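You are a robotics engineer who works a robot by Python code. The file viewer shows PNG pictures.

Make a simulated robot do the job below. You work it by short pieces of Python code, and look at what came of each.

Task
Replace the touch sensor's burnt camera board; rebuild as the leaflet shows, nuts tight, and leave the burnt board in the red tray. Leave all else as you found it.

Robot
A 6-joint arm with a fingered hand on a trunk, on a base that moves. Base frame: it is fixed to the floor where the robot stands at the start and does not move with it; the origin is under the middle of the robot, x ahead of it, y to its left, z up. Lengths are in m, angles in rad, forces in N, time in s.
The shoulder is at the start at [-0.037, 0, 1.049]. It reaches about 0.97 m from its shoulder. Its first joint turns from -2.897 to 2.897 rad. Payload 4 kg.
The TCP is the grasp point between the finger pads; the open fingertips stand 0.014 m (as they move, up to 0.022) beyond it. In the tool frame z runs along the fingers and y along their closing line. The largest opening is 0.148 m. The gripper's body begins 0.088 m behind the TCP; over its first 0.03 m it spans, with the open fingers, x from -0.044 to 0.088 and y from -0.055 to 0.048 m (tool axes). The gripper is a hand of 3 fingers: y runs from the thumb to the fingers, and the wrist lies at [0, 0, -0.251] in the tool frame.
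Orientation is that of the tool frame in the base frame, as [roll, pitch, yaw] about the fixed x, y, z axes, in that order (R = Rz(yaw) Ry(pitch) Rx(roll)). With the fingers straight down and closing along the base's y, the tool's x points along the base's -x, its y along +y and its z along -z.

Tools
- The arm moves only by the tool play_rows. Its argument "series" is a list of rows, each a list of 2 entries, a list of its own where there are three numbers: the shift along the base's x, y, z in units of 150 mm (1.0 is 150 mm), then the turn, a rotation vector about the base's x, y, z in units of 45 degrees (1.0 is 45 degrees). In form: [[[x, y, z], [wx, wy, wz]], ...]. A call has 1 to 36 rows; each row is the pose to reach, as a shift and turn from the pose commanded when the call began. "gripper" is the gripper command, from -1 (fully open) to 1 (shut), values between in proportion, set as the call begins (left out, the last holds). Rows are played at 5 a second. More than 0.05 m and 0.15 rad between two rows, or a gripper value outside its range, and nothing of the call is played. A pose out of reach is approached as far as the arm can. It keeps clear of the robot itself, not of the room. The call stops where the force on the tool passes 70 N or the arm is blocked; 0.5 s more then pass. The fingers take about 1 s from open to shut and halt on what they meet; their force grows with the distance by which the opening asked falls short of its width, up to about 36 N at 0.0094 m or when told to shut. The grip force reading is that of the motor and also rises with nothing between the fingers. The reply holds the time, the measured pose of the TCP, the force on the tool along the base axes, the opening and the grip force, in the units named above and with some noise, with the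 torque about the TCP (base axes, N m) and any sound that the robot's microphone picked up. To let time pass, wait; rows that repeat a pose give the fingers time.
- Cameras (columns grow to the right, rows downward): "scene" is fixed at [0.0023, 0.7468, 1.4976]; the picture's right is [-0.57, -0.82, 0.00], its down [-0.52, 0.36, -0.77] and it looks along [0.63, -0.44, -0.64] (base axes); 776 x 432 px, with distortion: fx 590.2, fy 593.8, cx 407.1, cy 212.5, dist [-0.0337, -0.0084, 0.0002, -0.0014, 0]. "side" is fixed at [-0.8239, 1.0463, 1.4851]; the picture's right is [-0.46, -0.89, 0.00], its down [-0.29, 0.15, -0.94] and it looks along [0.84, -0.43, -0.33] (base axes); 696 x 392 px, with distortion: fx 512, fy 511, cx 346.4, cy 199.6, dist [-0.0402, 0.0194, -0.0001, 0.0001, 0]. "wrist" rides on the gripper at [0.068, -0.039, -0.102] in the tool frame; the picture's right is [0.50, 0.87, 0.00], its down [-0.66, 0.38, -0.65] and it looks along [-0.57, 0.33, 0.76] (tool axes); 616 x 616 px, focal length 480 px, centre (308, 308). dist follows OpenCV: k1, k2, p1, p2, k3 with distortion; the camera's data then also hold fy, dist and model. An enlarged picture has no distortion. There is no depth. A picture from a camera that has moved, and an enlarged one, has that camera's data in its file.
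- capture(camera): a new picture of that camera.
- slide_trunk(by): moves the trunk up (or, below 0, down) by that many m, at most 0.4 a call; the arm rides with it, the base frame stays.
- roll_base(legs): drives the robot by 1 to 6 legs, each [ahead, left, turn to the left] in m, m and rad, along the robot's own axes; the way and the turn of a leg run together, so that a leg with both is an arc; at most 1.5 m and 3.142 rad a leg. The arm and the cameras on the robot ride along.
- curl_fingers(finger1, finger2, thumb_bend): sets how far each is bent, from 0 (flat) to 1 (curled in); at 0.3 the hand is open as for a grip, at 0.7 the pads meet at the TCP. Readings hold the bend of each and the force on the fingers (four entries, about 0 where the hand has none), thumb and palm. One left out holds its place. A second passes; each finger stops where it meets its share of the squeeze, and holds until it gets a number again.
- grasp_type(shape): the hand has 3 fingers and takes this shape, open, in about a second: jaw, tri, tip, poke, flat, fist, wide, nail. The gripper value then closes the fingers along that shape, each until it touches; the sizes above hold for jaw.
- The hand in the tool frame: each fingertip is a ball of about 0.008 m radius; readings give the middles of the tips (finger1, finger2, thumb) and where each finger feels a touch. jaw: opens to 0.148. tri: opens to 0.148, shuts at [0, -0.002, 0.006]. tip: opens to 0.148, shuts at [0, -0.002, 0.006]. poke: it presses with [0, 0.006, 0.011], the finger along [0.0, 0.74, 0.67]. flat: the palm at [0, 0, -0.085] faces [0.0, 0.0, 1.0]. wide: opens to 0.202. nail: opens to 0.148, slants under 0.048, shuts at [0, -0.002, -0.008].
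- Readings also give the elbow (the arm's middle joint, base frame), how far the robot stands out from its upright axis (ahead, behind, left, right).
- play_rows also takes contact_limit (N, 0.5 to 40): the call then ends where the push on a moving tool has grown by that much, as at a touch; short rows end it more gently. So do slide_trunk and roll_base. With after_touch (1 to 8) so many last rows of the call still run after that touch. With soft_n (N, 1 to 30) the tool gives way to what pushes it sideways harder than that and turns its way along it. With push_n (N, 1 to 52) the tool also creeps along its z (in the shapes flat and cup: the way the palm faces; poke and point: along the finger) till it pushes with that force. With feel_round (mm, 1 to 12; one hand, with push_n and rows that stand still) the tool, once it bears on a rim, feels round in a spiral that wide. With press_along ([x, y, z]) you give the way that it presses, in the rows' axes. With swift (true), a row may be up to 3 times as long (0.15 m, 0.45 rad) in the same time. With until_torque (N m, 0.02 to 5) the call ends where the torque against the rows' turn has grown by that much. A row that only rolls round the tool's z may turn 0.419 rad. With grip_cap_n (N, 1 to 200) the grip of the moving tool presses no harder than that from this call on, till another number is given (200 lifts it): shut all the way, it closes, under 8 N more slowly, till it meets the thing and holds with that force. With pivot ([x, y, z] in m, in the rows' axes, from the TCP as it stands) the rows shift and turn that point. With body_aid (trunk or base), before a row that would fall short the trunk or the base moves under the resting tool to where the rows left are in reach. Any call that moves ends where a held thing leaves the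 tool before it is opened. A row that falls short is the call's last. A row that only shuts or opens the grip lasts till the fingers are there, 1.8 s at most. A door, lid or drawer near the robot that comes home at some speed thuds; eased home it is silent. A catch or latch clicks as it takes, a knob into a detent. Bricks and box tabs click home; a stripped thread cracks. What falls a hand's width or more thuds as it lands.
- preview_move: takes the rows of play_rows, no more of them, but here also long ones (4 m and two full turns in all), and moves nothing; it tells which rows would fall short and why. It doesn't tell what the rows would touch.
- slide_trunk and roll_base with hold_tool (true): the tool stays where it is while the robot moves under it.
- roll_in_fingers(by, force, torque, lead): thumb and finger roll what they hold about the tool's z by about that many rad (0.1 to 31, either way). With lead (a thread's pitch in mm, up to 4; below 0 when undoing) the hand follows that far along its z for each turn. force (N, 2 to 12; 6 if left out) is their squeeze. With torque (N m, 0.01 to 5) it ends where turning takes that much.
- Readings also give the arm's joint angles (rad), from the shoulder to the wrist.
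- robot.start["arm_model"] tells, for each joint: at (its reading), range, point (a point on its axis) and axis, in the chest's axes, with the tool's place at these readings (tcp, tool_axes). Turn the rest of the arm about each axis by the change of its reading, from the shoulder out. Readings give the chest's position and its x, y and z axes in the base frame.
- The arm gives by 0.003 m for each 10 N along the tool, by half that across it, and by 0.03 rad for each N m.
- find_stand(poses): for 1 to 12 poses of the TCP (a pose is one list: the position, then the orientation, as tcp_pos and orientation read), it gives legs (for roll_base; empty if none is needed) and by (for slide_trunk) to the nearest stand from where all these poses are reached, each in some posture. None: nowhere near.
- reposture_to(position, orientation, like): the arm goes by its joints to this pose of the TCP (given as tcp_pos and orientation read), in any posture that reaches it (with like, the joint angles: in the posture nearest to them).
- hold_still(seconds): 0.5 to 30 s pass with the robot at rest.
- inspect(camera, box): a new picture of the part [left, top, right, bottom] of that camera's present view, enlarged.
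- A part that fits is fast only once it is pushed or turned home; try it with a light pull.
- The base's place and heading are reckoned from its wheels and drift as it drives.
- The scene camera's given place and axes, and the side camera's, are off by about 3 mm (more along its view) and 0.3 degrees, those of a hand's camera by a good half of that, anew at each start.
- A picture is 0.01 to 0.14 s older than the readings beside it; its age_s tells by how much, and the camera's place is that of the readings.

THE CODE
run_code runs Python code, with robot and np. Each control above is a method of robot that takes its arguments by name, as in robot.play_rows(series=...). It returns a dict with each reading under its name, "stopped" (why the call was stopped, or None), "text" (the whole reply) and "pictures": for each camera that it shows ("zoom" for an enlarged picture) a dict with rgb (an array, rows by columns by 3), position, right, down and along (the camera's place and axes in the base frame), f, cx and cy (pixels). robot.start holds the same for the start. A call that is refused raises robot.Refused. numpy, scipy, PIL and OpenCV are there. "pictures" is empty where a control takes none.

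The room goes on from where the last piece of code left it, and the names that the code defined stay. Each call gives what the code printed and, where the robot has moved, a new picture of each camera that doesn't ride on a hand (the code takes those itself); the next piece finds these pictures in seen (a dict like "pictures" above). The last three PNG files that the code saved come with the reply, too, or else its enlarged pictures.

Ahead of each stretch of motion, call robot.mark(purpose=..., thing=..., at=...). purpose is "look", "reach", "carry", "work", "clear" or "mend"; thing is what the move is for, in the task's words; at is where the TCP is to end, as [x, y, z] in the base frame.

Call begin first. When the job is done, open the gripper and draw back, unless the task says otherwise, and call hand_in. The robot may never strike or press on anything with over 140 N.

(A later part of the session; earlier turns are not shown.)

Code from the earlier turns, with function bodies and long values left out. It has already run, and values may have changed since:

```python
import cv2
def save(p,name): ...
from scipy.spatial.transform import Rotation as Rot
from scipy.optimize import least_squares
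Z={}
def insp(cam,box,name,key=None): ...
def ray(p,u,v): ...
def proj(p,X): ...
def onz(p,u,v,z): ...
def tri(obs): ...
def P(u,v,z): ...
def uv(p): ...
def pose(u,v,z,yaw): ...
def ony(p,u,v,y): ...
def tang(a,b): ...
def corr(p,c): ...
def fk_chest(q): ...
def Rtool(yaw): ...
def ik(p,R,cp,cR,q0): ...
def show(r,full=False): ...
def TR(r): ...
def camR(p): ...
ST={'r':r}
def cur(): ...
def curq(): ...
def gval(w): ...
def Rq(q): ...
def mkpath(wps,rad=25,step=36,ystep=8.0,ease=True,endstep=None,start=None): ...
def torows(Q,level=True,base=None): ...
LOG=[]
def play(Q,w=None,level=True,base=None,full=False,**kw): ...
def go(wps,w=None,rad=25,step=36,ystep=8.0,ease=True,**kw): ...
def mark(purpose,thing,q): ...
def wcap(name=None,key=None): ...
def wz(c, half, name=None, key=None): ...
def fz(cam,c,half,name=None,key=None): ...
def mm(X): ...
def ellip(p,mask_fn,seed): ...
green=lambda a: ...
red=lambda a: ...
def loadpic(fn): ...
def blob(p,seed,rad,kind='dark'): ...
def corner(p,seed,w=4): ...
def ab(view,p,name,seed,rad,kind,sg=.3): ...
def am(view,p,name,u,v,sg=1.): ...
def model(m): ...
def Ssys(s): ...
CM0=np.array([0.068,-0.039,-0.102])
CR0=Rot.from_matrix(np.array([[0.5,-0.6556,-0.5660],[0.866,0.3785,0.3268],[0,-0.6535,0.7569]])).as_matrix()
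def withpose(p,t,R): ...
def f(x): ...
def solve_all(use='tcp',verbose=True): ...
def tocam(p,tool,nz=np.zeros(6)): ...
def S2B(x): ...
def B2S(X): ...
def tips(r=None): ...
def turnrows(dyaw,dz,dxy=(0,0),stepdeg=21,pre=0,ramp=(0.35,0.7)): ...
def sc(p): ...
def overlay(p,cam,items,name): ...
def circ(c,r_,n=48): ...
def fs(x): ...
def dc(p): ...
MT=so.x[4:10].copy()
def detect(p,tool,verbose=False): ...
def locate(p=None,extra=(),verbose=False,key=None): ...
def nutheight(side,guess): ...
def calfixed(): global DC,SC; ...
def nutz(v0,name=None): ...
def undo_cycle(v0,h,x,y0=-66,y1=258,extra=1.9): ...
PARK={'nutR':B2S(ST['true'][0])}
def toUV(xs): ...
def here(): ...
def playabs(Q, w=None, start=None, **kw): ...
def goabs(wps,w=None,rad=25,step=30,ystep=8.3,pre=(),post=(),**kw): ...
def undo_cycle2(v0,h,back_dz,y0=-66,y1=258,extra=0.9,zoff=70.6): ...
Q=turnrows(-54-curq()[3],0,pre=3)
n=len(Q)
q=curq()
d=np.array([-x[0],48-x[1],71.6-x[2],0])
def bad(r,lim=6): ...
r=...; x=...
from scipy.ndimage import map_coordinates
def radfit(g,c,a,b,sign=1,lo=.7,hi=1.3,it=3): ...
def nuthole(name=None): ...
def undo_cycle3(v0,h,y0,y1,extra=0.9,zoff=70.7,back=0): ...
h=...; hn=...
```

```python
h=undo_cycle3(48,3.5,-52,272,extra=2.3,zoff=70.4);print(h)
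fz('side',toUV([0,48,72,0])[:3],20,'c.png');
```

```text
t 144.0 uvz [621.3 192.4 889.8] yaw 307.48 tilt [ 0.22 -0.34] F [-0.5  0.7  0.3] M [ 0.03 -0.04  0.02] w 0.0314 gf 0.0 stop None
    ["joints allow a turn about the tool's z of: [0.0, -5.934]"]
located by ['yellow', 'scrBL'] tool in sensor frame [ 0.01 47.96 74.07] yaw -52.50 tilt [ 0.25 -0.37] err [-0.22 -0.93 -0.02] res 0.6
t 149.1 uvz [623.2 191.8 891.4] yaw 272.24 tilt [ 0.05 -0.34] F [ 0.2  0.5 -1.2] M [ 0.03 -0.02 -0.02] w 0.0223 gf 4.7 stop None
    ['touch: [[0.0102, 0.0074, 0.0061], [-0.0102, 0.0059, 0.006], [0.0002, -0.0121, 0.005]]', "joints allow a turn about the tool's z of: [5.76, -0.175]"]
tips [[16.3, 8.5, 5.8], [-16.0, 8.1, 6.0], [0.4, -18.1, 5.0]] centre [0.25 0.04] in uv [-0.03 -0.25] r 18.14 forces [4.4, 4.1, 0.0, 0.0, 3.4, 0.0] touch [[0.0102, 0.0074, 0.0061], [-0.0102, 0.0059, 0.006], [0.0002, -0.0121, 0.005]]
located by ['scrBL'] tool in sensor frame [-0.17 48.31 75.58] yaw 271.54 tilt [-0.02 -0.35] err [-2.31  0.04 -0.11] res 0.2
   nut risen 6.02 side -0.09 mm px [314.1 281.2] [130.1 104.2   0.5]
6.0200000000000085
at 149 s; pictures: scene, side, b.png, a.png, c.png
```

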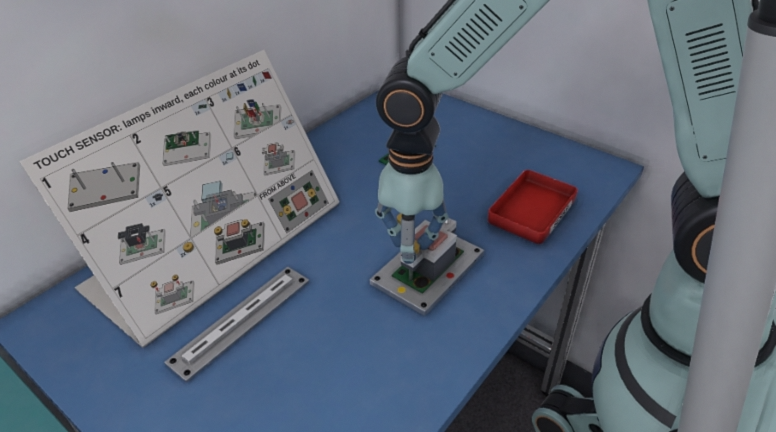

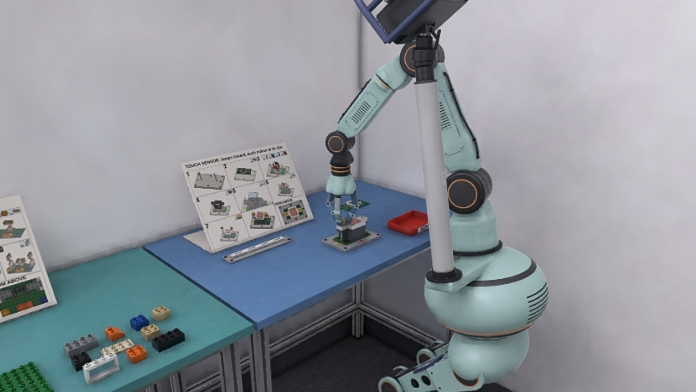

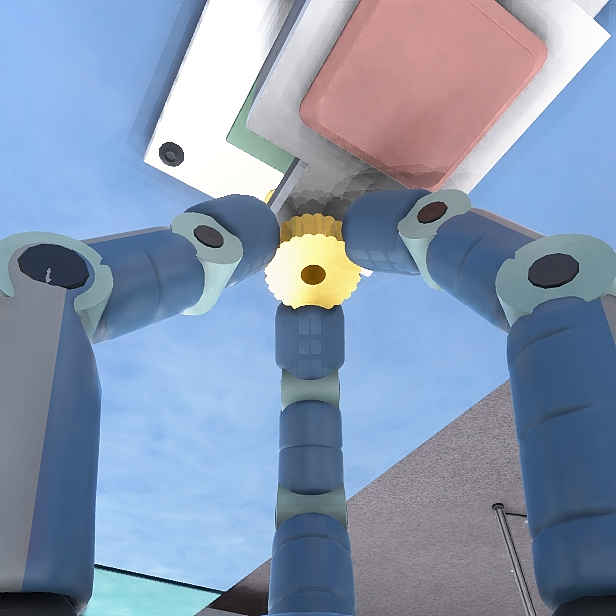

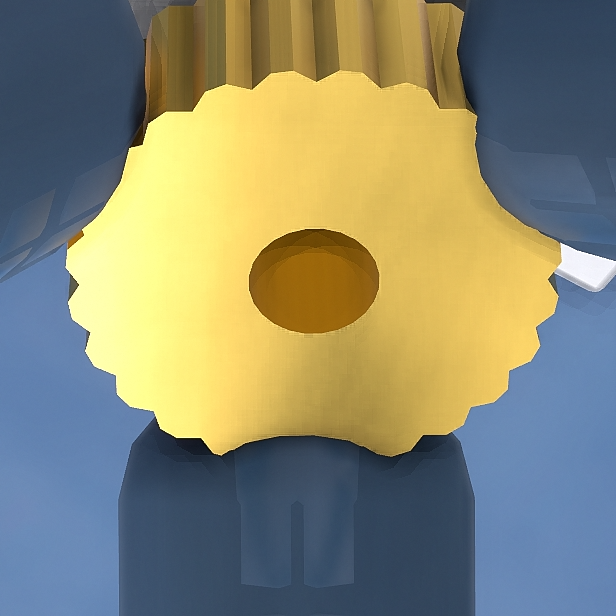

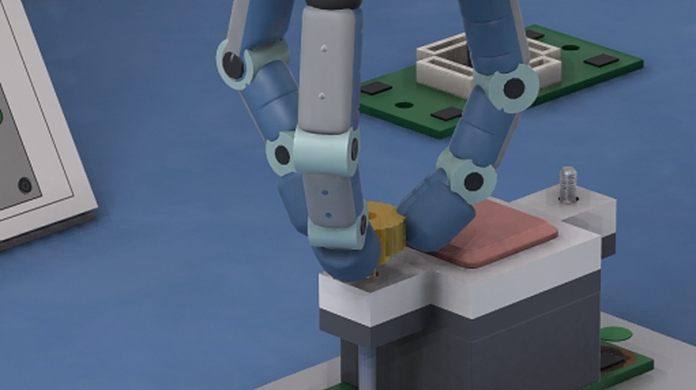

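```python
q=here();PN_L=np.array([725,180,820.])
mark('carry','left nut: set it aside on the table',PN_L)
r=goabs([(q[0],q[1],917,265),(PN_L[0],PN_L[1],907,205),(PN_L[0],PN_L[1],824,180)],rad=30,step=22,pre=[q+[0,0,dz,0] for dz in (2,6,12)]);tips()
wcap('a.png');locate()
if not bad(r,3) and min(r['finger forces'][i] for i in(0,1,4))>2:
    q=curq();r=play([q+[0,0,-dz,0] for dz in (2.5,4,5,6,7,8)],level=False,contact_limit=2.5);tips();wcap();locate();PARK['nutL']=B2S(ST['true'][0])
fz('scene',(725,160,815),35,'c.png');
```

```text
t 152.9 uvz [725.  180.5 823.5] yaw 179.88 tilt [-0.17 -0.03] F [-0.1  0.1 -0.6] M [-0.01  0.01  0.01] w 0.0224 gf 5.1 stop None
    ['touch: [[0.0101, 0.0068, 0.0055], [-0.0104, 0.0069, 0.0052], [0.0, -0.0115, 0.0058]]', "joints allow a turn about the tool's z of: [4.189, -1.745]"]
tips [[16.3, 8.5, 5.8], [-16.3, 8.4, 4.7], [-1.0, -17.2, 5.7]] centre [0.02 0.78] in uv [-0.02  0.78] r 18.01 forces [4.2, 4.1, 0.0, 0.1, 3.3, 0.0] touch [[0.0101, 0.0068, 0.0055], [-0.0104, 0.0069, 0.0052], [0.0, -0.0115, 0.0058]]
located by ['scrBL'] tool in sensor frame [103.11  36.37   8.31] yaw 179.01 tilt [-0.19 -0.02] err [-0.69  0.83  0.52] res 0.1
t 154.9 uvz [725.2 179.7 816.1] yaw 180.00 tilt [-0.17 -0.09] F [-0.3 -0.6  0.7] M [ 0.    0.04 -0.06] w 0.0221 gf 5.8 stop stopped in row 6: the force on the tool changed by as much as was asked; the commanded pose now lies on the row's line, as far along as the tool got
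    ['touch: [[0.0109, 0.0074, 0.0065], [-0.0106, 0.0074, 0.0067], [0.0002, -0.0117, 0.0056]]', "joints allow a turn about the tool's z of: [4.189, -1.745]", "stopped in row 6: the force on the tool changed by as much as was asked; the commanded pose now lies on the row's line, as far along as the tool got"]
tips [[15.4, 9.2, 6.2], [-16.1, 9.4, 6.1], [0.4, -17.2, 5.4]] centre [-0.4   0.72] in uv [0.4  0.72] r 17.94 forces [4.6, 4.9, 0.0, 0.0, 4.0, 0.1] touch [[0.0109, 0.0074, 0.0065], [-0.0106, 0.0074, 0.0067], [0.0002, -0.0117, 0.0056]]
located by [] tool in sensor frame [103.95  34.74   0.39] yaw 179.18 tilt [-0.17 -0.09] err [0. 0. 0.] res None
at 155 s; pictures: scene, side, a.png, c.png
```

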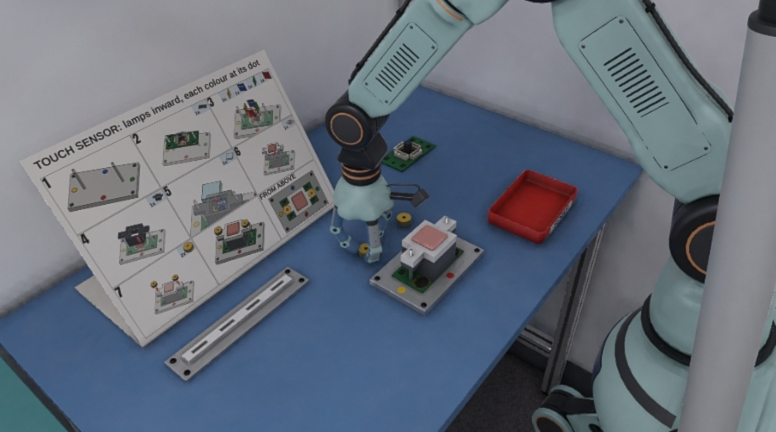

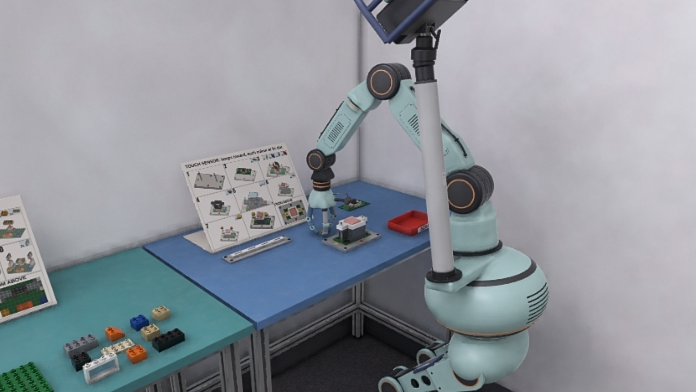

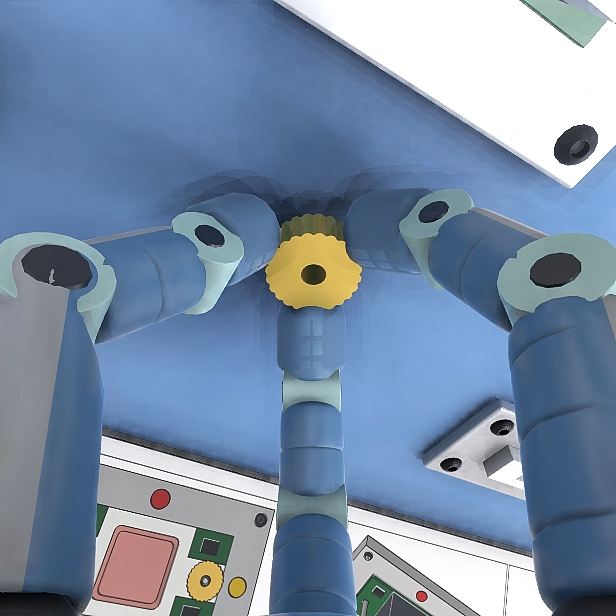

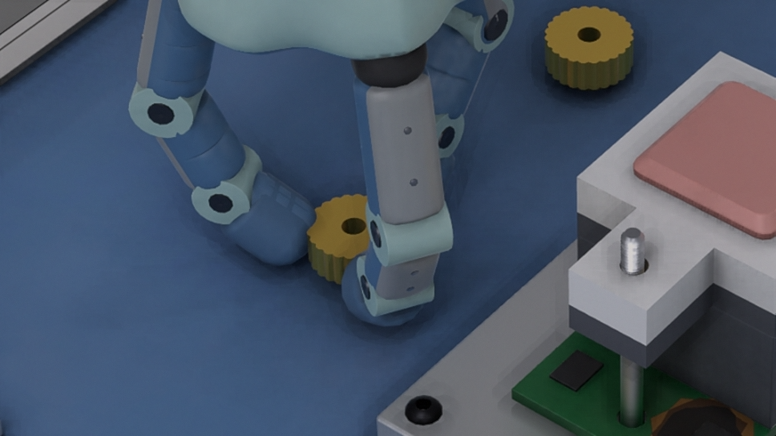

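```python
q=here();tg=toUV([0,0,49,90])
mark('reach','housing with window and cover',tg)
r=playabs([q,q+[0,0,1,0],q+[0,0,7,0],q+[0,0,18,0]],w=32)
r=goabs([(q[0],q[1],905,155),(tg[0],tg[1],925,100),tg],w=96,rad=45,step=26);tips()
wcap('a.png');x=locate(verbose=True);fz('scene',tg[:3],50,'c.png');fz('side',tg[:3],30,'b.png');
```

```text
t 156.7 uvz [725.3 180.4 835.5] yaw 180.00 tilt [-0.17 -0.09] F [-0.9 -0.1  1.1] M [ 0.03  0.01 -0.01] w 0.0326 gf 0.1 stop None
    ["joints allow a turn about the tool's z of: [4.189, -1.745]"]
t 159.9 uvz [621.9 144.4 865. ] yaw 90.83 tilt [0.03 0.17] F [-0.1  0.   0.5] M [-0.    0.02  0.01] w 0.0954 gf 0.0 stop None
    ["joints allow a turn about the tool's z of: [2.793, -3.142]"]
tips [[47.8, 28.2, 5.3], [-48.5, 27.7, 7.0], [0.3, -56.2, 6.1]] centre [-0.2  -0.35] in uv [-0.35 -0.21] r 55.85 forces [0.1, 0.1, 0.1, 0.0, 0.0, 0.0] touch None
red [-1.2 -1.7] [1.01 1.01] True
green [-2.5  4.9] [2.2  2.09] False
blue [ 5.7 -4.2] [1.86 2.07] False
scrFR [-1.1 -0.9] [1.07 1.  ] True
scrBL [-1.  -1.8] [1.04 1.01] True
scrBR [ 5.  -2.7] [1.07 1.94] False
located by ['red', 'scrFR', 'scrBL'] tool in sensor frame [ 0.73  0.65 49.47] yaw 90.03 tilt [0.05 0.21] err [ 0.51 -0.23  0.17] res 0.3
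at 160 s; pictures: scene, side, a.png, c.png, b.png
```

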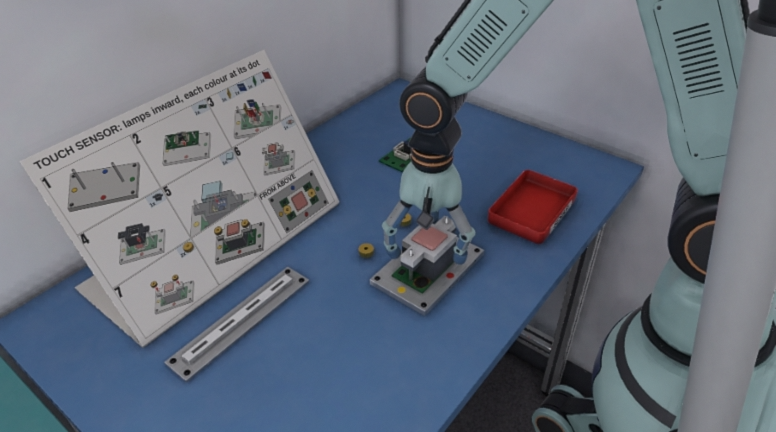

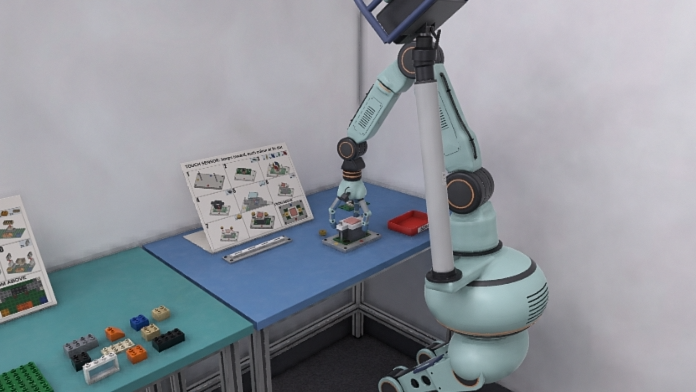

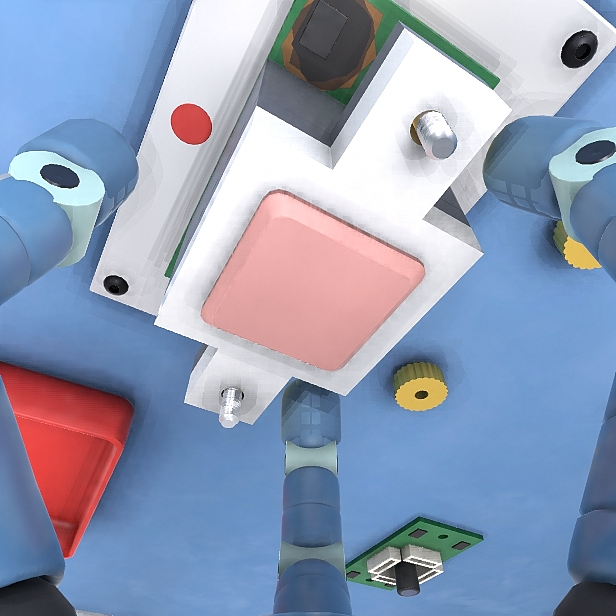

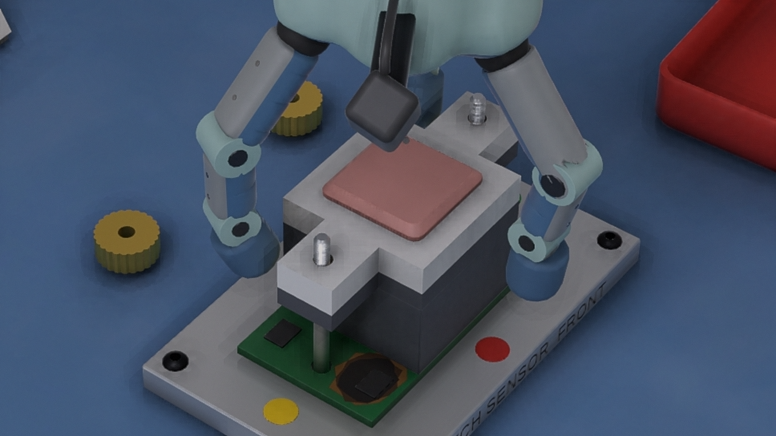

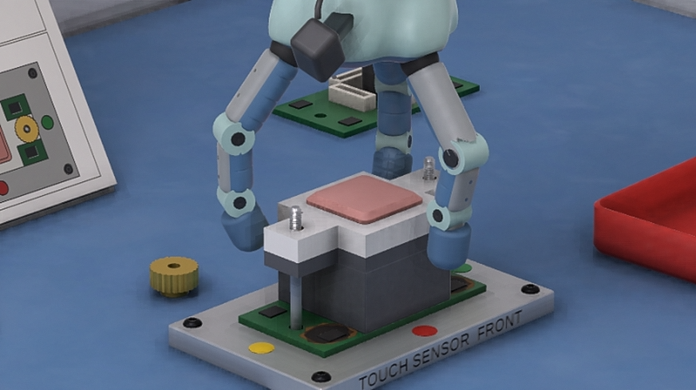

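```python
Z['stack0']=ST['w']
q=here();tg=toUV([0,0,47.5,90])
r=playabs([tg]*6,w=0,grip_cap_n=9);tips();wcap('a.png','stack1');x=locate();fz('scene',tg[:3],50,'c.png');fz('side',tg[:3],30,'b.png');
```

```text
t 161.5 uvz [620.8 144.3 862.3] yaw 90.83 tilt [0.03 0.17] F [-0.8 -1.1  0.3] M [-0.01  0.03 -0.03] w 0.0654 gf 8.1 stop None
    ['mean force: [0.08, -0.03, 0.15]', 'touch: [[0.0311, 0.023, 0.0059], [-0.031, 0.0228, 0.0064], [0.0001, -0.0299, 0.0056]]', "joints allow a turn about the tool's z of: [2.793, -3.142]"]
tips [[38.0, 22.0, 5.9], [-38.2, 22.8, 6.2], [-0.5, -37.4, 5.6]] centre [-0.29  4.64] in uv [ 4.64 -0.22] r 42.04 forces [0.5, 0.5, 0.0, 0.0, 0.8, 0.1] touch [[0.0311, 0.023, 0.0059], [-0.031, 0.0228, 0.0064], [0.0001, -0.0299, 0.0056]]
located by ['red', 'scrBL'] tool in sensor frame [ 0.17  0.36 47.21] yaw 90.08 tilt [0.05 0.17] err [ 1.03 -0.44  0.62] res 0.1
at 161 s; pictures: scene, side, a.png, c.png, b.png
```

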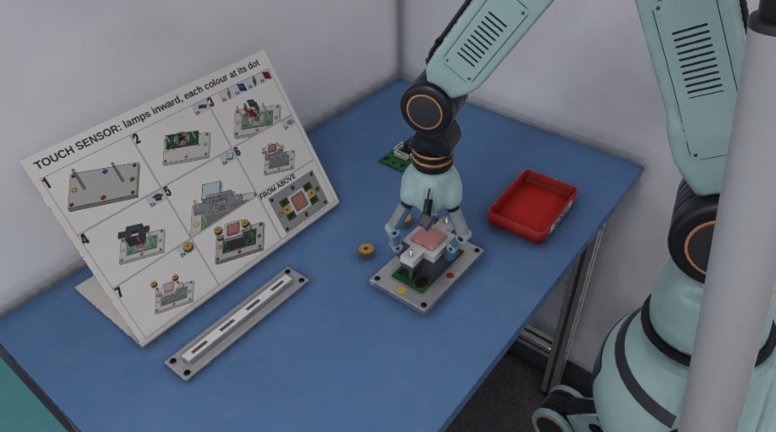

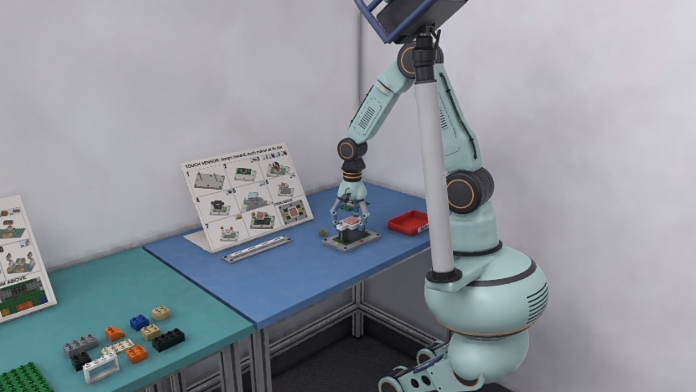

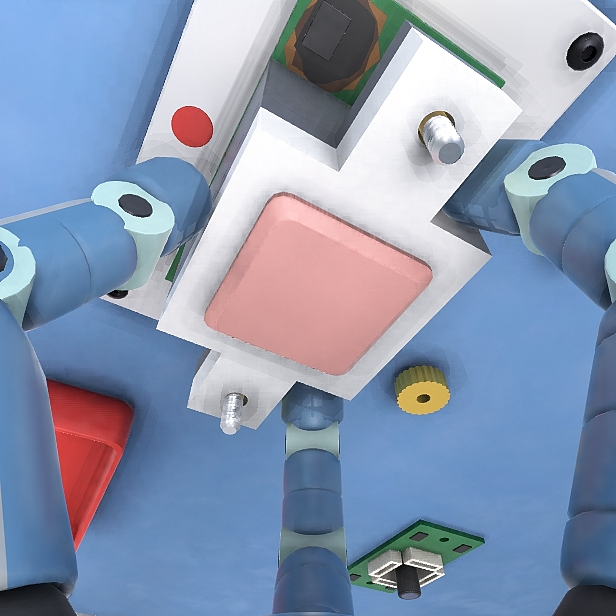

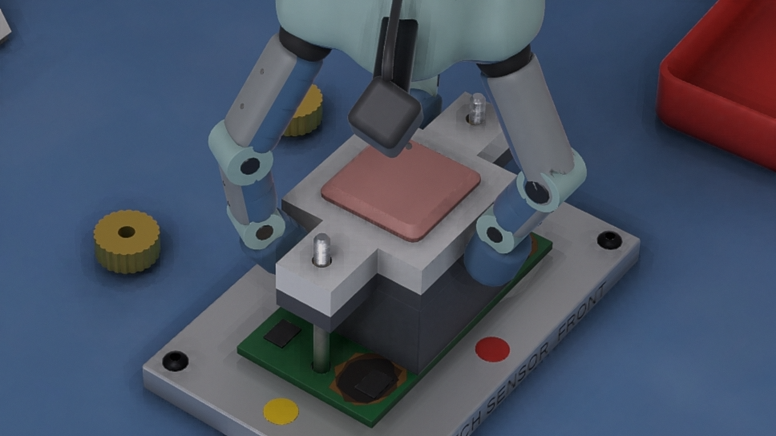

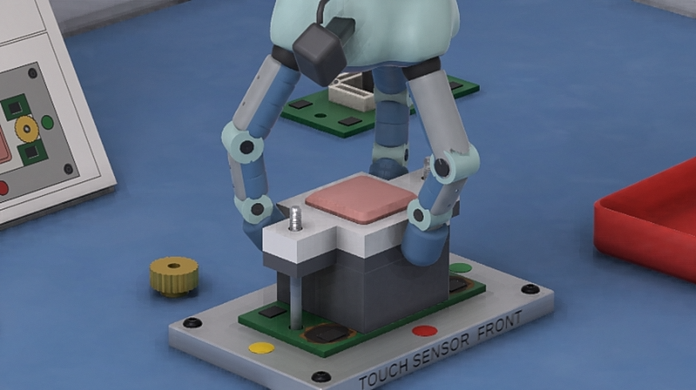

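```python
PS=np.array([610,330,0.])
mark('carry','housing with window and cover: set aside',(PS[0],PS[1],849))
q=here()
r=playabs([q,q,q+[0,0,1,0],q+[0,0,3.5,0],q+[0,0,7,0]]);tips();wcap('a.png','stack2');x=locate();fz('side',tg[:3],30,'b.png');
```

```text
t 163.0 uvz [620.6 144.3 870.3] yaw 90.83 tilt [0.03 0.17] F [ 0.1  1.  -1.9] M [ 0.02 -0.02 -0.03] w 0.0624 gf 9.1 stop None
    ['touch: [[0.031, 0.0204, 0.0069], [-0.0302, 0.0201, 0.0056], [0.0002, -0.0306, 0.0057]]', "joints allow a turn about the tool's z of: [2.793, -3.142]"]
tips [[35.6, 20.7, 6.1], [-37.2, 19.7, 5.9], [-0.9, -36.6, 6.5]] centre [-0.57  3.47] in uv [ 3.47 -0.52] r 40.07 forces [7.0, 7.3, 0.0, 0.0, 5.8, 0.1] touch [[0.031, 0.0204, 0.0069], [-0.0302, 0.0201, 0.0056], [0.0002, -0.0306, 0.0057]]
located by ['red', 'scrBL'] tool in sensor frame [ 0.11  0.38 54.22] yaw 90.08 tilt [0.05 0.15] err [ 1.2  -0.39 -0.38] res 0.1
at 163 s; pictures: scene, side, a.png, b.png
```

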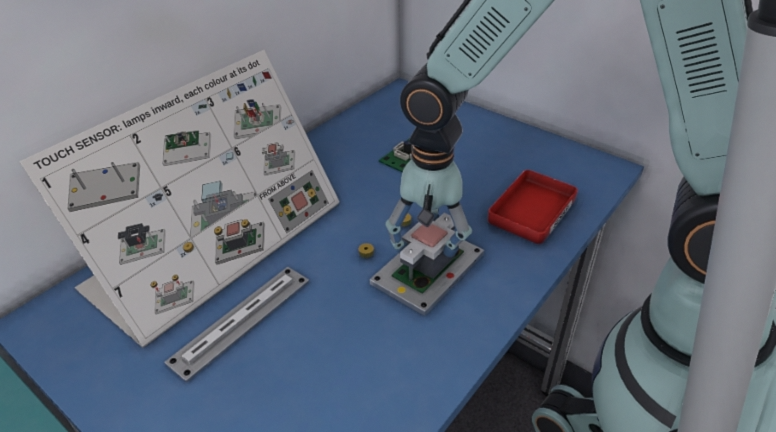

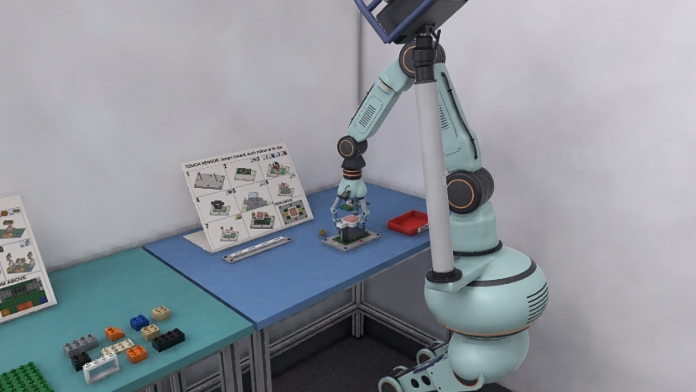

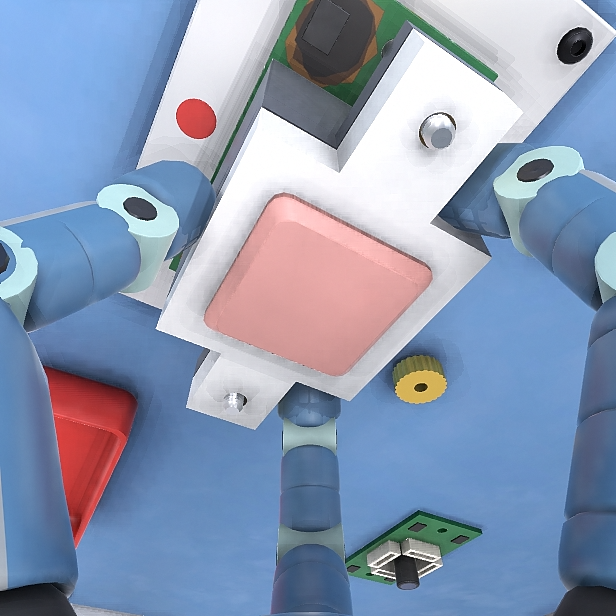

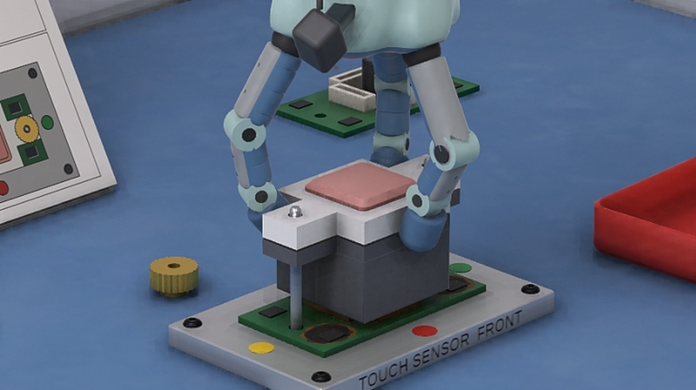

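```python
PS=np.array([570,320,0.])
mark('carry','housing with window and cover: set aside',(PS[0],PS[1],849))
q=here()
r=goabs([(q[0],q[1],958,q[3]),(PS[0],PS[1],945,q[3]),(PS[0],PS[1],854,q[3])],rad=22,step=20,pre=[q+[0,0,dz,0] for dz in (4,11,20,31,43)]);tips()
wcap('a.png','stack3')
if not bad(r,4):
    q=curq();r=play([q+[0,0,-dz,0] for dz in (2.5,4,5,6,7,8,9)],level=False,contact_limit=3);tips();ST['true']=cur();wcap(None,'stack4')
fz('scene',(622,143,840),35,'c.png','open_s');fz('side',(622,143,840),22,'b.png','open_d');
```

```text
t 167.9 uvz [570.  318.8 856.2] yaw 90.83 tilt [0.03 0.17] F [-0.1 -0.3  0.1] M [-0.01  0.    0.01] w 0.0621 gf 9.3 stop None
    ['touch: [[0.0305, 0.0207, 0.0057], [-0.0322, 0.0208, 0.0058], [-0.0003, -0.0296, 0.0059]]', "joints allow a turn about the tool's z of: [2.094, -3.84]"]
tips [[35.8, 20.8, 5.3], [-36.5, 20.5, 6.4], [0.1, -34.3, 5.2]] centre [-0.29  5.06] in uv [ 5.07 -0.21] r 39.37 forces [8.6, 8.7, 0.0, 0.0, 4.9, 0.0] touch [[0.0305, 0.0207, 0.0057], [-0.0322, 0.0208, 0.0058], [-0.0003, -0.0296, 0.0059]]
t 169.7 uvz [569.1 319.3 846.5] yaw 90.83 tilt [0.03 0.17] F [-0.3  0.2 -1.9] M [ 0.01 -0.03 -0.02] w 0.0621 gf 9.4 stop None
    ['touch: [[0.0306, 0.0207, 0.0062], [-0.0314, 0.0198, 0.0065], [0.0002, -0.0289, 0.0053]]', "joints allow a turn about the tool's z of: [2.094, -3.84]"]
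tips [[35.8, 20.8, 5.3], [-36.5, 20.5, 6.4], [0.1, -34.3, 5.2]] centre [-0.29  5.06] in uv [ 5.07 -0.21] r 39.37 forces [8.9, 8.7, 0.1, 0.0, 4.5, 0.0] touch [[0.0306, 0.0207, 0.0062], [-0.0314, 0.0198, 0.0065], [0.0002, -0.0289, 0.0053]]
at 170 s; pictures: scene, side, a.png, c.png, b.png
```

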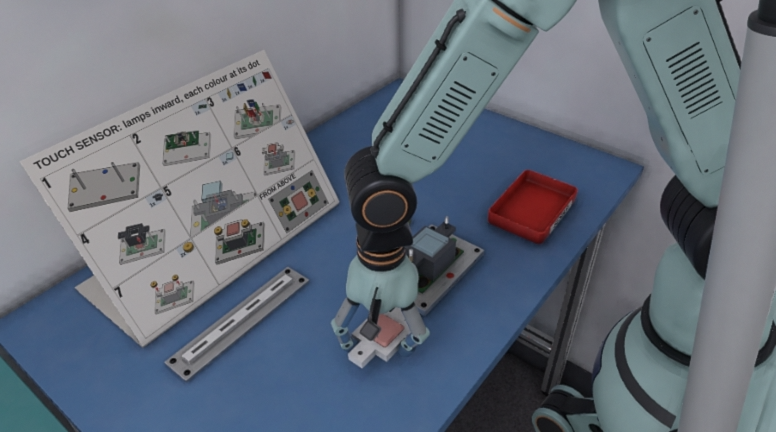

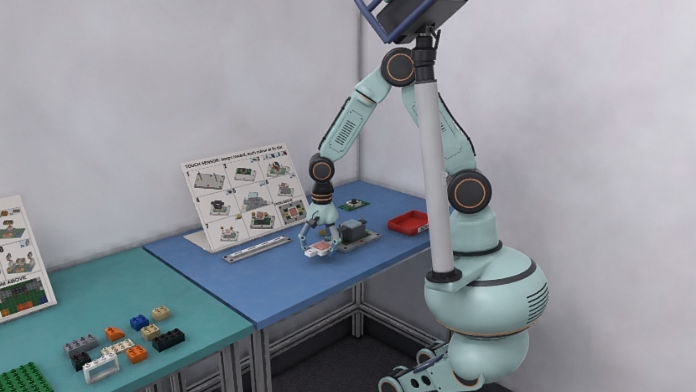

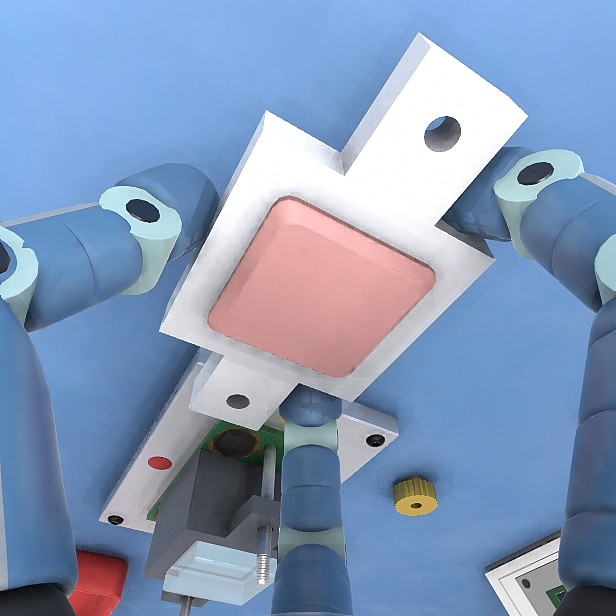

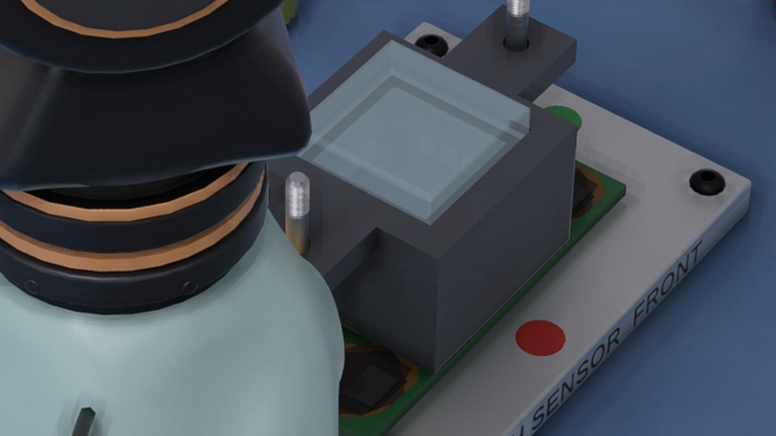

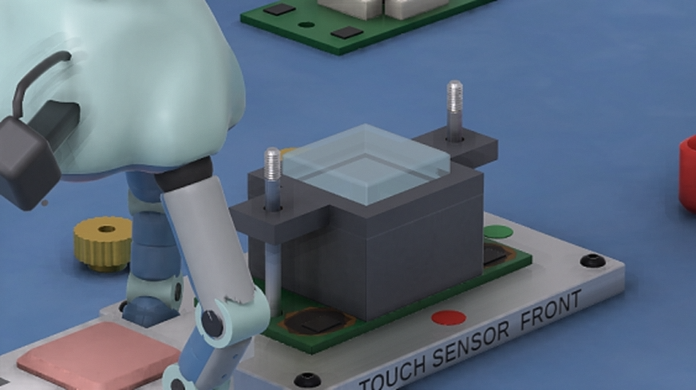

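```python
print(LOG[-2][-400:])
t,R=cur();T9=np.array(ST['r']['fingertips'])
items=[('ball',t+R@x,8) for x in T9]
def box(c,hx,hy,z): return [c+R@np.array([sx*hx,sy*hy,z])/1000 for sx,sy in((1,1),(1,-1),(-1,-1),(-1,1))]
items+=[('poly',box(t,30.9,30.9,-9.2)),('poly',box(t,30.9,30.9,2.3))]
z=fz('side',curq()[:3],16,'a.png');overlay(z,dc(z),items,'b.png')
z=fz('scene',curq()[:3],40,None);overlay(z,sc(z),items,'c.png')
```

```text
: [-0.674, 0.278, 0.0, 2.149, -0.202, 0.579, 0.834]
elbow: [0.3503, 0.2788, 1.3746]
joints allow a turn about the tool's z of: [2.094, -3.84]
trunk travel left (down, up): [-0.2, 0.117]
robot x, y, heading: [0.2537, 0.1519, 0.326]
stands out: [0.346, 0.309, 0.347, 0.26]
chest position: [0.1879, 0.1309, 1.0549]
chest axes: [[0.9326, 0.3134, -0.1789], [-0.3186, 0.9479, 0.0], [0.1695, 0.057, 0.9839]]
at 170 s; pictures: a.png, b.png, c.png
```

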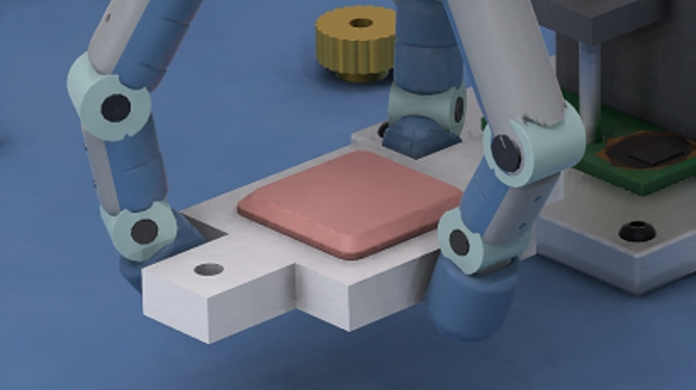

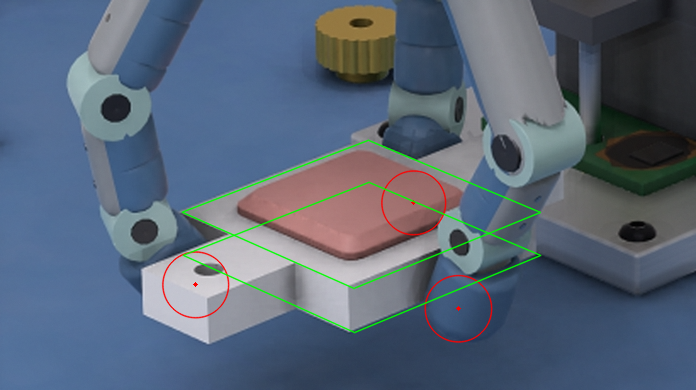

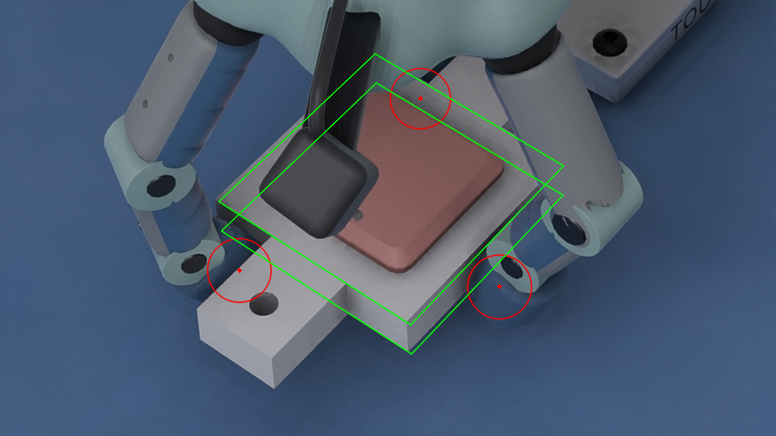

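```python
def camtool(p):  # camera of picture p in the tool frame (mm)
    return withpose(p,(CM0*1000+MT[:3]),Rot.from_rotvec(MT[3:]/1000).as_matrix()@CR0)
RS2T=lambda yaw: Rot.from_euler('xyz',[np.pi,0,np.radians(yaw)]).as_matrix().T   # sensor axes -> tool axes
def inhand(obs,t0,R0,sig=(3,3,3,.05,.05,.08)):
    def f(x):
        R=Rot.from_rotvec(x[3:]).as_matrix()@R0;r=list(x/np.array(sig))
        for p,X,u,v,sg in obs: r+=list((proj(camtool(p),t0+x[:3]+R@np.array(X,float))-[u,v])/sg)
        return np.array(r)
    so=least_squares(f,np.zeros(6),x_scale=[1,1,1,.01,.01,.01],loss='soft_l1',f_scale=2)
    print('in hand at',(t0+so.x[:3]).round(2),'rot deg',np.degrees(so.x[3:]).round(2),'res',np.round(so.fun[6:],1))
    return t0+so.x[:3],Rot.from_rotvec(so.x[3:]).as_matrix()@R0
p=wcap('a.png')
wz((440,140),110,'b.png','ca');wz((240,340),110,'c.png','cb');
```

```text
at 170 s; pictures: a.png, b.png, c.png
```

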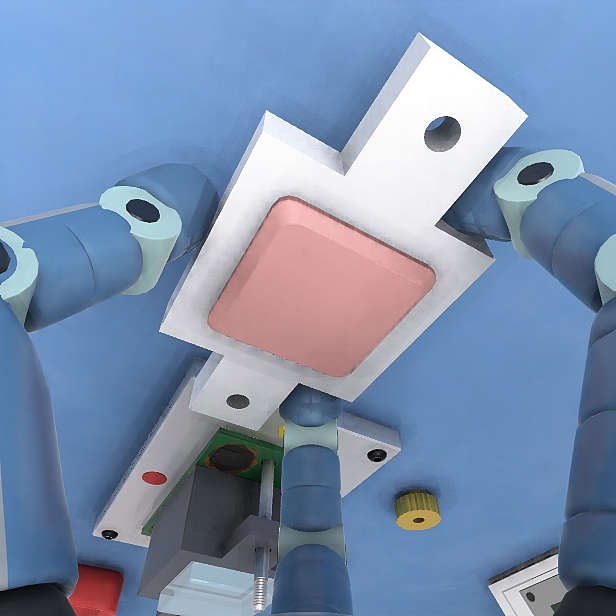

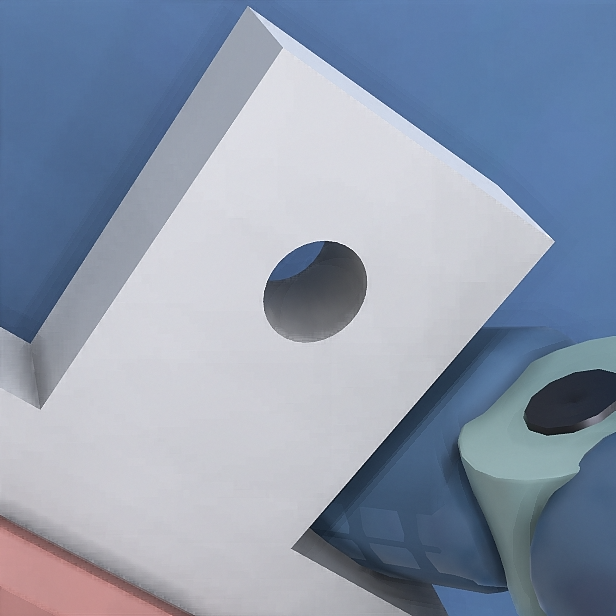

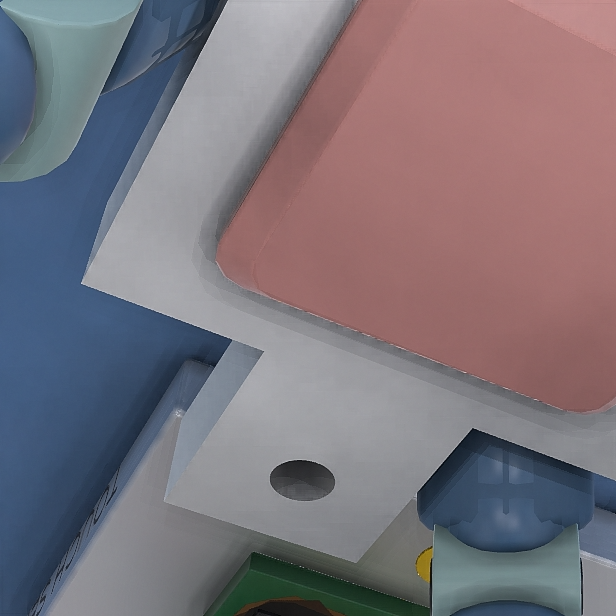

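```python
ca,cb=Z['ca'],Z['cb'];c_=30.92;e_=11.94
obs=[(ca,(0,48,0),316,292,1),(ca,(-e_,c_,0),40.5,409.5,1),(ca,(e_,c_,0),291.5,548.5,1),(cb,(-c_,-c_,0),82,284.5,1),(cb,(-e_,-c_,0),263.5,351.5,1),(cb,(e_,-c_,0),473.5,428.5,1),(cb,(0,-48,0),303,481,1),(p,(c_,c_,0),495.5,259.5,.7)]
tc,Rc=inhand(obs,np.array([0,0,-9.2]),RS2T(90))
ct=camtool(ca)
def onplane(p,u,v,t,R,z=0):
    o,d=ray(camtool(p),u,v);o=R.T@(o-t);d=R.T@d;return o+d*(z-o[2])/d[2]
print(onplane(ca,283.5,48.5,tc,Rc),onplane(ca,554.5,241.5,tc,Rc),onplane(cb,164.5,499.5,tc,Rc),onplane(cb,357.5,563.5,tc,Rc))
print('hole dia',np.linalg.norm(onplane(cb,270,481,tc,Rc)-onplane(cb,335.5,481,tc,Rc)))
for hh in (11,11.5,12,12.5): print(hh,proj(ct,tc+Rc@np.array([-e_,60.5,-hh])))
```

```text
in hand at [-0.48  1.45 -9.74] rot deg [ 0.57 -0.21  0.07] res [ 0.2 -0.6  0.2  0.7 -0.8 -0.2 -0.5 -0.3  1.7  0.1 -0.5 -0.6 -0.2  0.5  0.5  0.8]
[-11.8971  58.8245   0.    ] [11.9512 58.8093  0.    ] [-12.1081 -58.4328   0.    ] [ 12.0437 -58.8972   0.    ]
hole dia 7.204515120136325
11 [265.6944 -14.9671]
11.5 [264.2652 -16.4895]
12 [262.8477 -17.9993]
12.5 [261.4418 -19.4969]
at 170 s; pictures: none, as the robot has not moved
```

```python
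def toolfor(objS,t_in,yaw):  # tool pose (sensor frame) that puts the held point t_in at objS
    return np.r_[np.array(objS,float)-RS2T(yaw).T@t_in,yaw]
x=locate(verbose=True)
q=here();tg=toUV(toolfor((0,0,56.55+28),tc,90))
mark('mend','cover: back on its studs, to lift it together with the housing',toUV([-1.4,.5,58,90]))
r=goabs([(q[0],q[1],915,q[3]),(tg[0],tg[1],918,tg[3]),tg],rad=40,step=24);tips()
wcap('a.png');x=locate(verbose=True);print('cover centre',B2S(ST['true'][0]+ST['true'][1]@tc/1000))
fz('scene',toUV([0,0,70,0])[:3],40,'c.png');fz('side',toUV([0,0,70,0])[:3],20,'b.png');
```

```text
red [-1.   1.4] [1.04 1.  ] True
green [-7.8 -2.5] [2.81 1.76] False
yellow [-5.1  2.5] [2.62 1.93] False
scrFR [-1.3  2. ] [1.41 0.99] False
scrBL [0.8 1.3] [1.19 1.01] False
located by ['red'] tool in sensor frame [-50.05 176.85  30.26] yaw 90.08 tilt [0.03 0.22] err [ 0.1   0.31 -0.53] res 0.1
t 172.8 uvz [620.9 144.1 889.5] yaw 90.95 tilt [0.09 0.29] F [ 0.2 -0.5 -0.2] M [ 0.01  0.01 -0.02] w 0.0617 gf 9.1 stop None
    ['touch: [[0.0308, 0.0213, 0.0051], [-0.0309, 0.0213, 0.0066], [-0.0006, -0.0291, 0.0049]]', "joints allow a turn about the tool's z of: [2.793, -3.142]"]
tips [[36.4, 20.9, 6.3], [-36.5, 20.5, 6.4], [0.1, -34.3, 5.2]] centre [0.03 5.28] in uv [5.28 0.12] r 39.58 forces [8.6, 8.8, 0.0, 0.0, 3.5, 0.1] touch [[0.0308, 0.0213, 0.0051], [-0.0309, 0.0213, 0.0066], [-0.0006, -0.0291, 0.0049]]
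red [-1.2 -0.7] [1.01 1.  ] True
blue [7.3 3.4] [1.68 2.  ] False
scrFR [-4.1  6.7] [1.56 1.76] False
scrBL [-1.4 -0.7] [1.03 1.01] True
scrBR [-2.   8.6] [1.34 2.06] False
located by ['red', 'scrBL'] tool in sensor frame [-0.38  0.66 73.97] yaw 90.14 tilt [0.1  0.29] err [0.44 0.07 0.17] res 0.0
cover centre [ 1.0467  0.1341 83.7042]
at 173 s; pictures: scene, side, a.png, c.png, b.png
```

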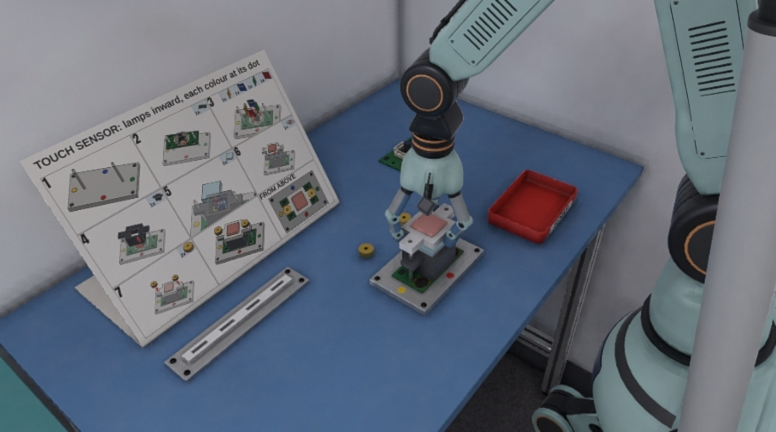

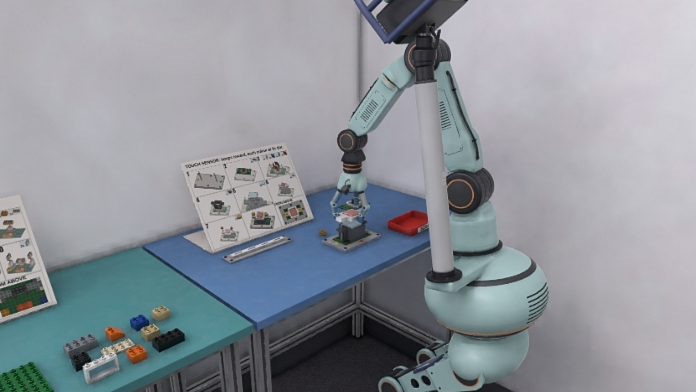

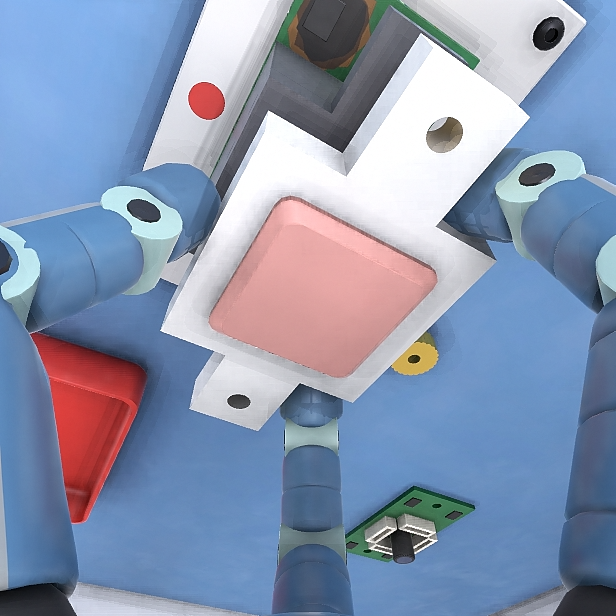

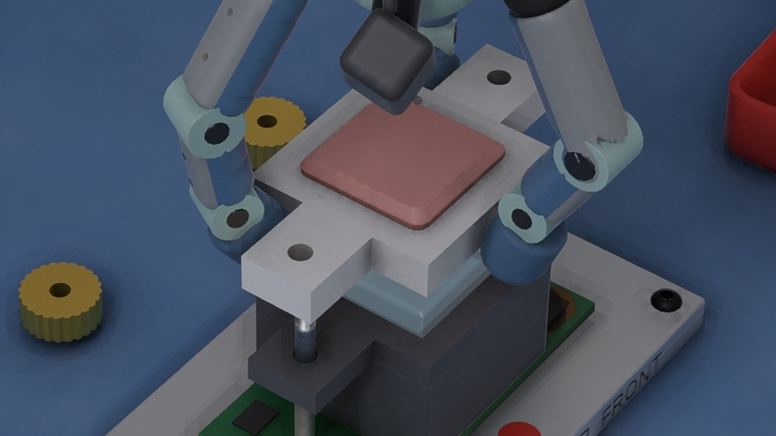

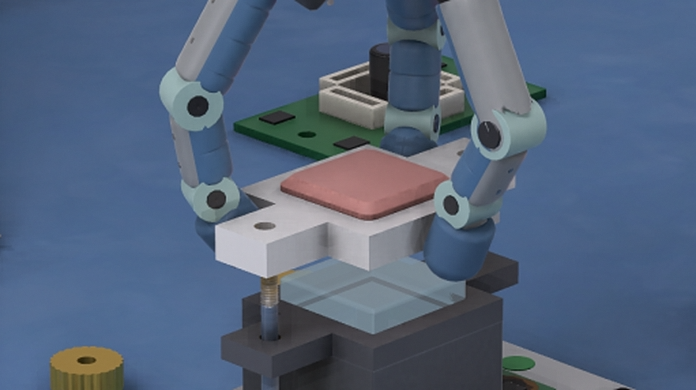

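```python
q=here();d=np.array([-1.35,-0.1,0,0])
r=playabs([q+d+[0,0,-dz,0] for dz in (0.5,3,6,10,14,17,19)],contact_limit=5);tips()
wcap('a.png');x=locate();fz('side',toUV([0,0,60,0])[:3],20,'b.png');
```

```text
t 174.7 uvz [619.5 144.1 871.5] yaw 90.72 tilt [0.09 0.23] F [ 0.9 -0.3 -0.8] M [ 0.01 -0.03 -0.01] w 0.0617 gf 9.1 stop None
    ['touch: [[0.031, 0.0212, 0.0052], [-0.0316, 0.0214, 0.0058], [-0.0005, -0.0295, 0.0048]]', "joints allow a turn about the tool's z of: [2.793, -3.142]"]
tips [[36.4, 20.9, 6.3], [-36.5, 20.5, 6.4], [0.1, -34.3, 5.2]] centre [0.03 5.28] in uv [5.28 0.1 ] r 39.58 forces [9.0, 9.4, 0.0, 0.0, 3.4, 0.0] touch [[0.031, 0.0212, 0.0052], [-0.0316, 0.0214, 0.0058], [-0.0005, -0.0295, 0.0048]]
located by ['red', 'scrBL'] tool in sensor frame [-1.5   1.   55.97] yaw 90.11 tilt [0.1  0.24] err [0.68 0.38 0.17] res 0.1
at 175 s; pictures: scene, side, a.png, b.png
```

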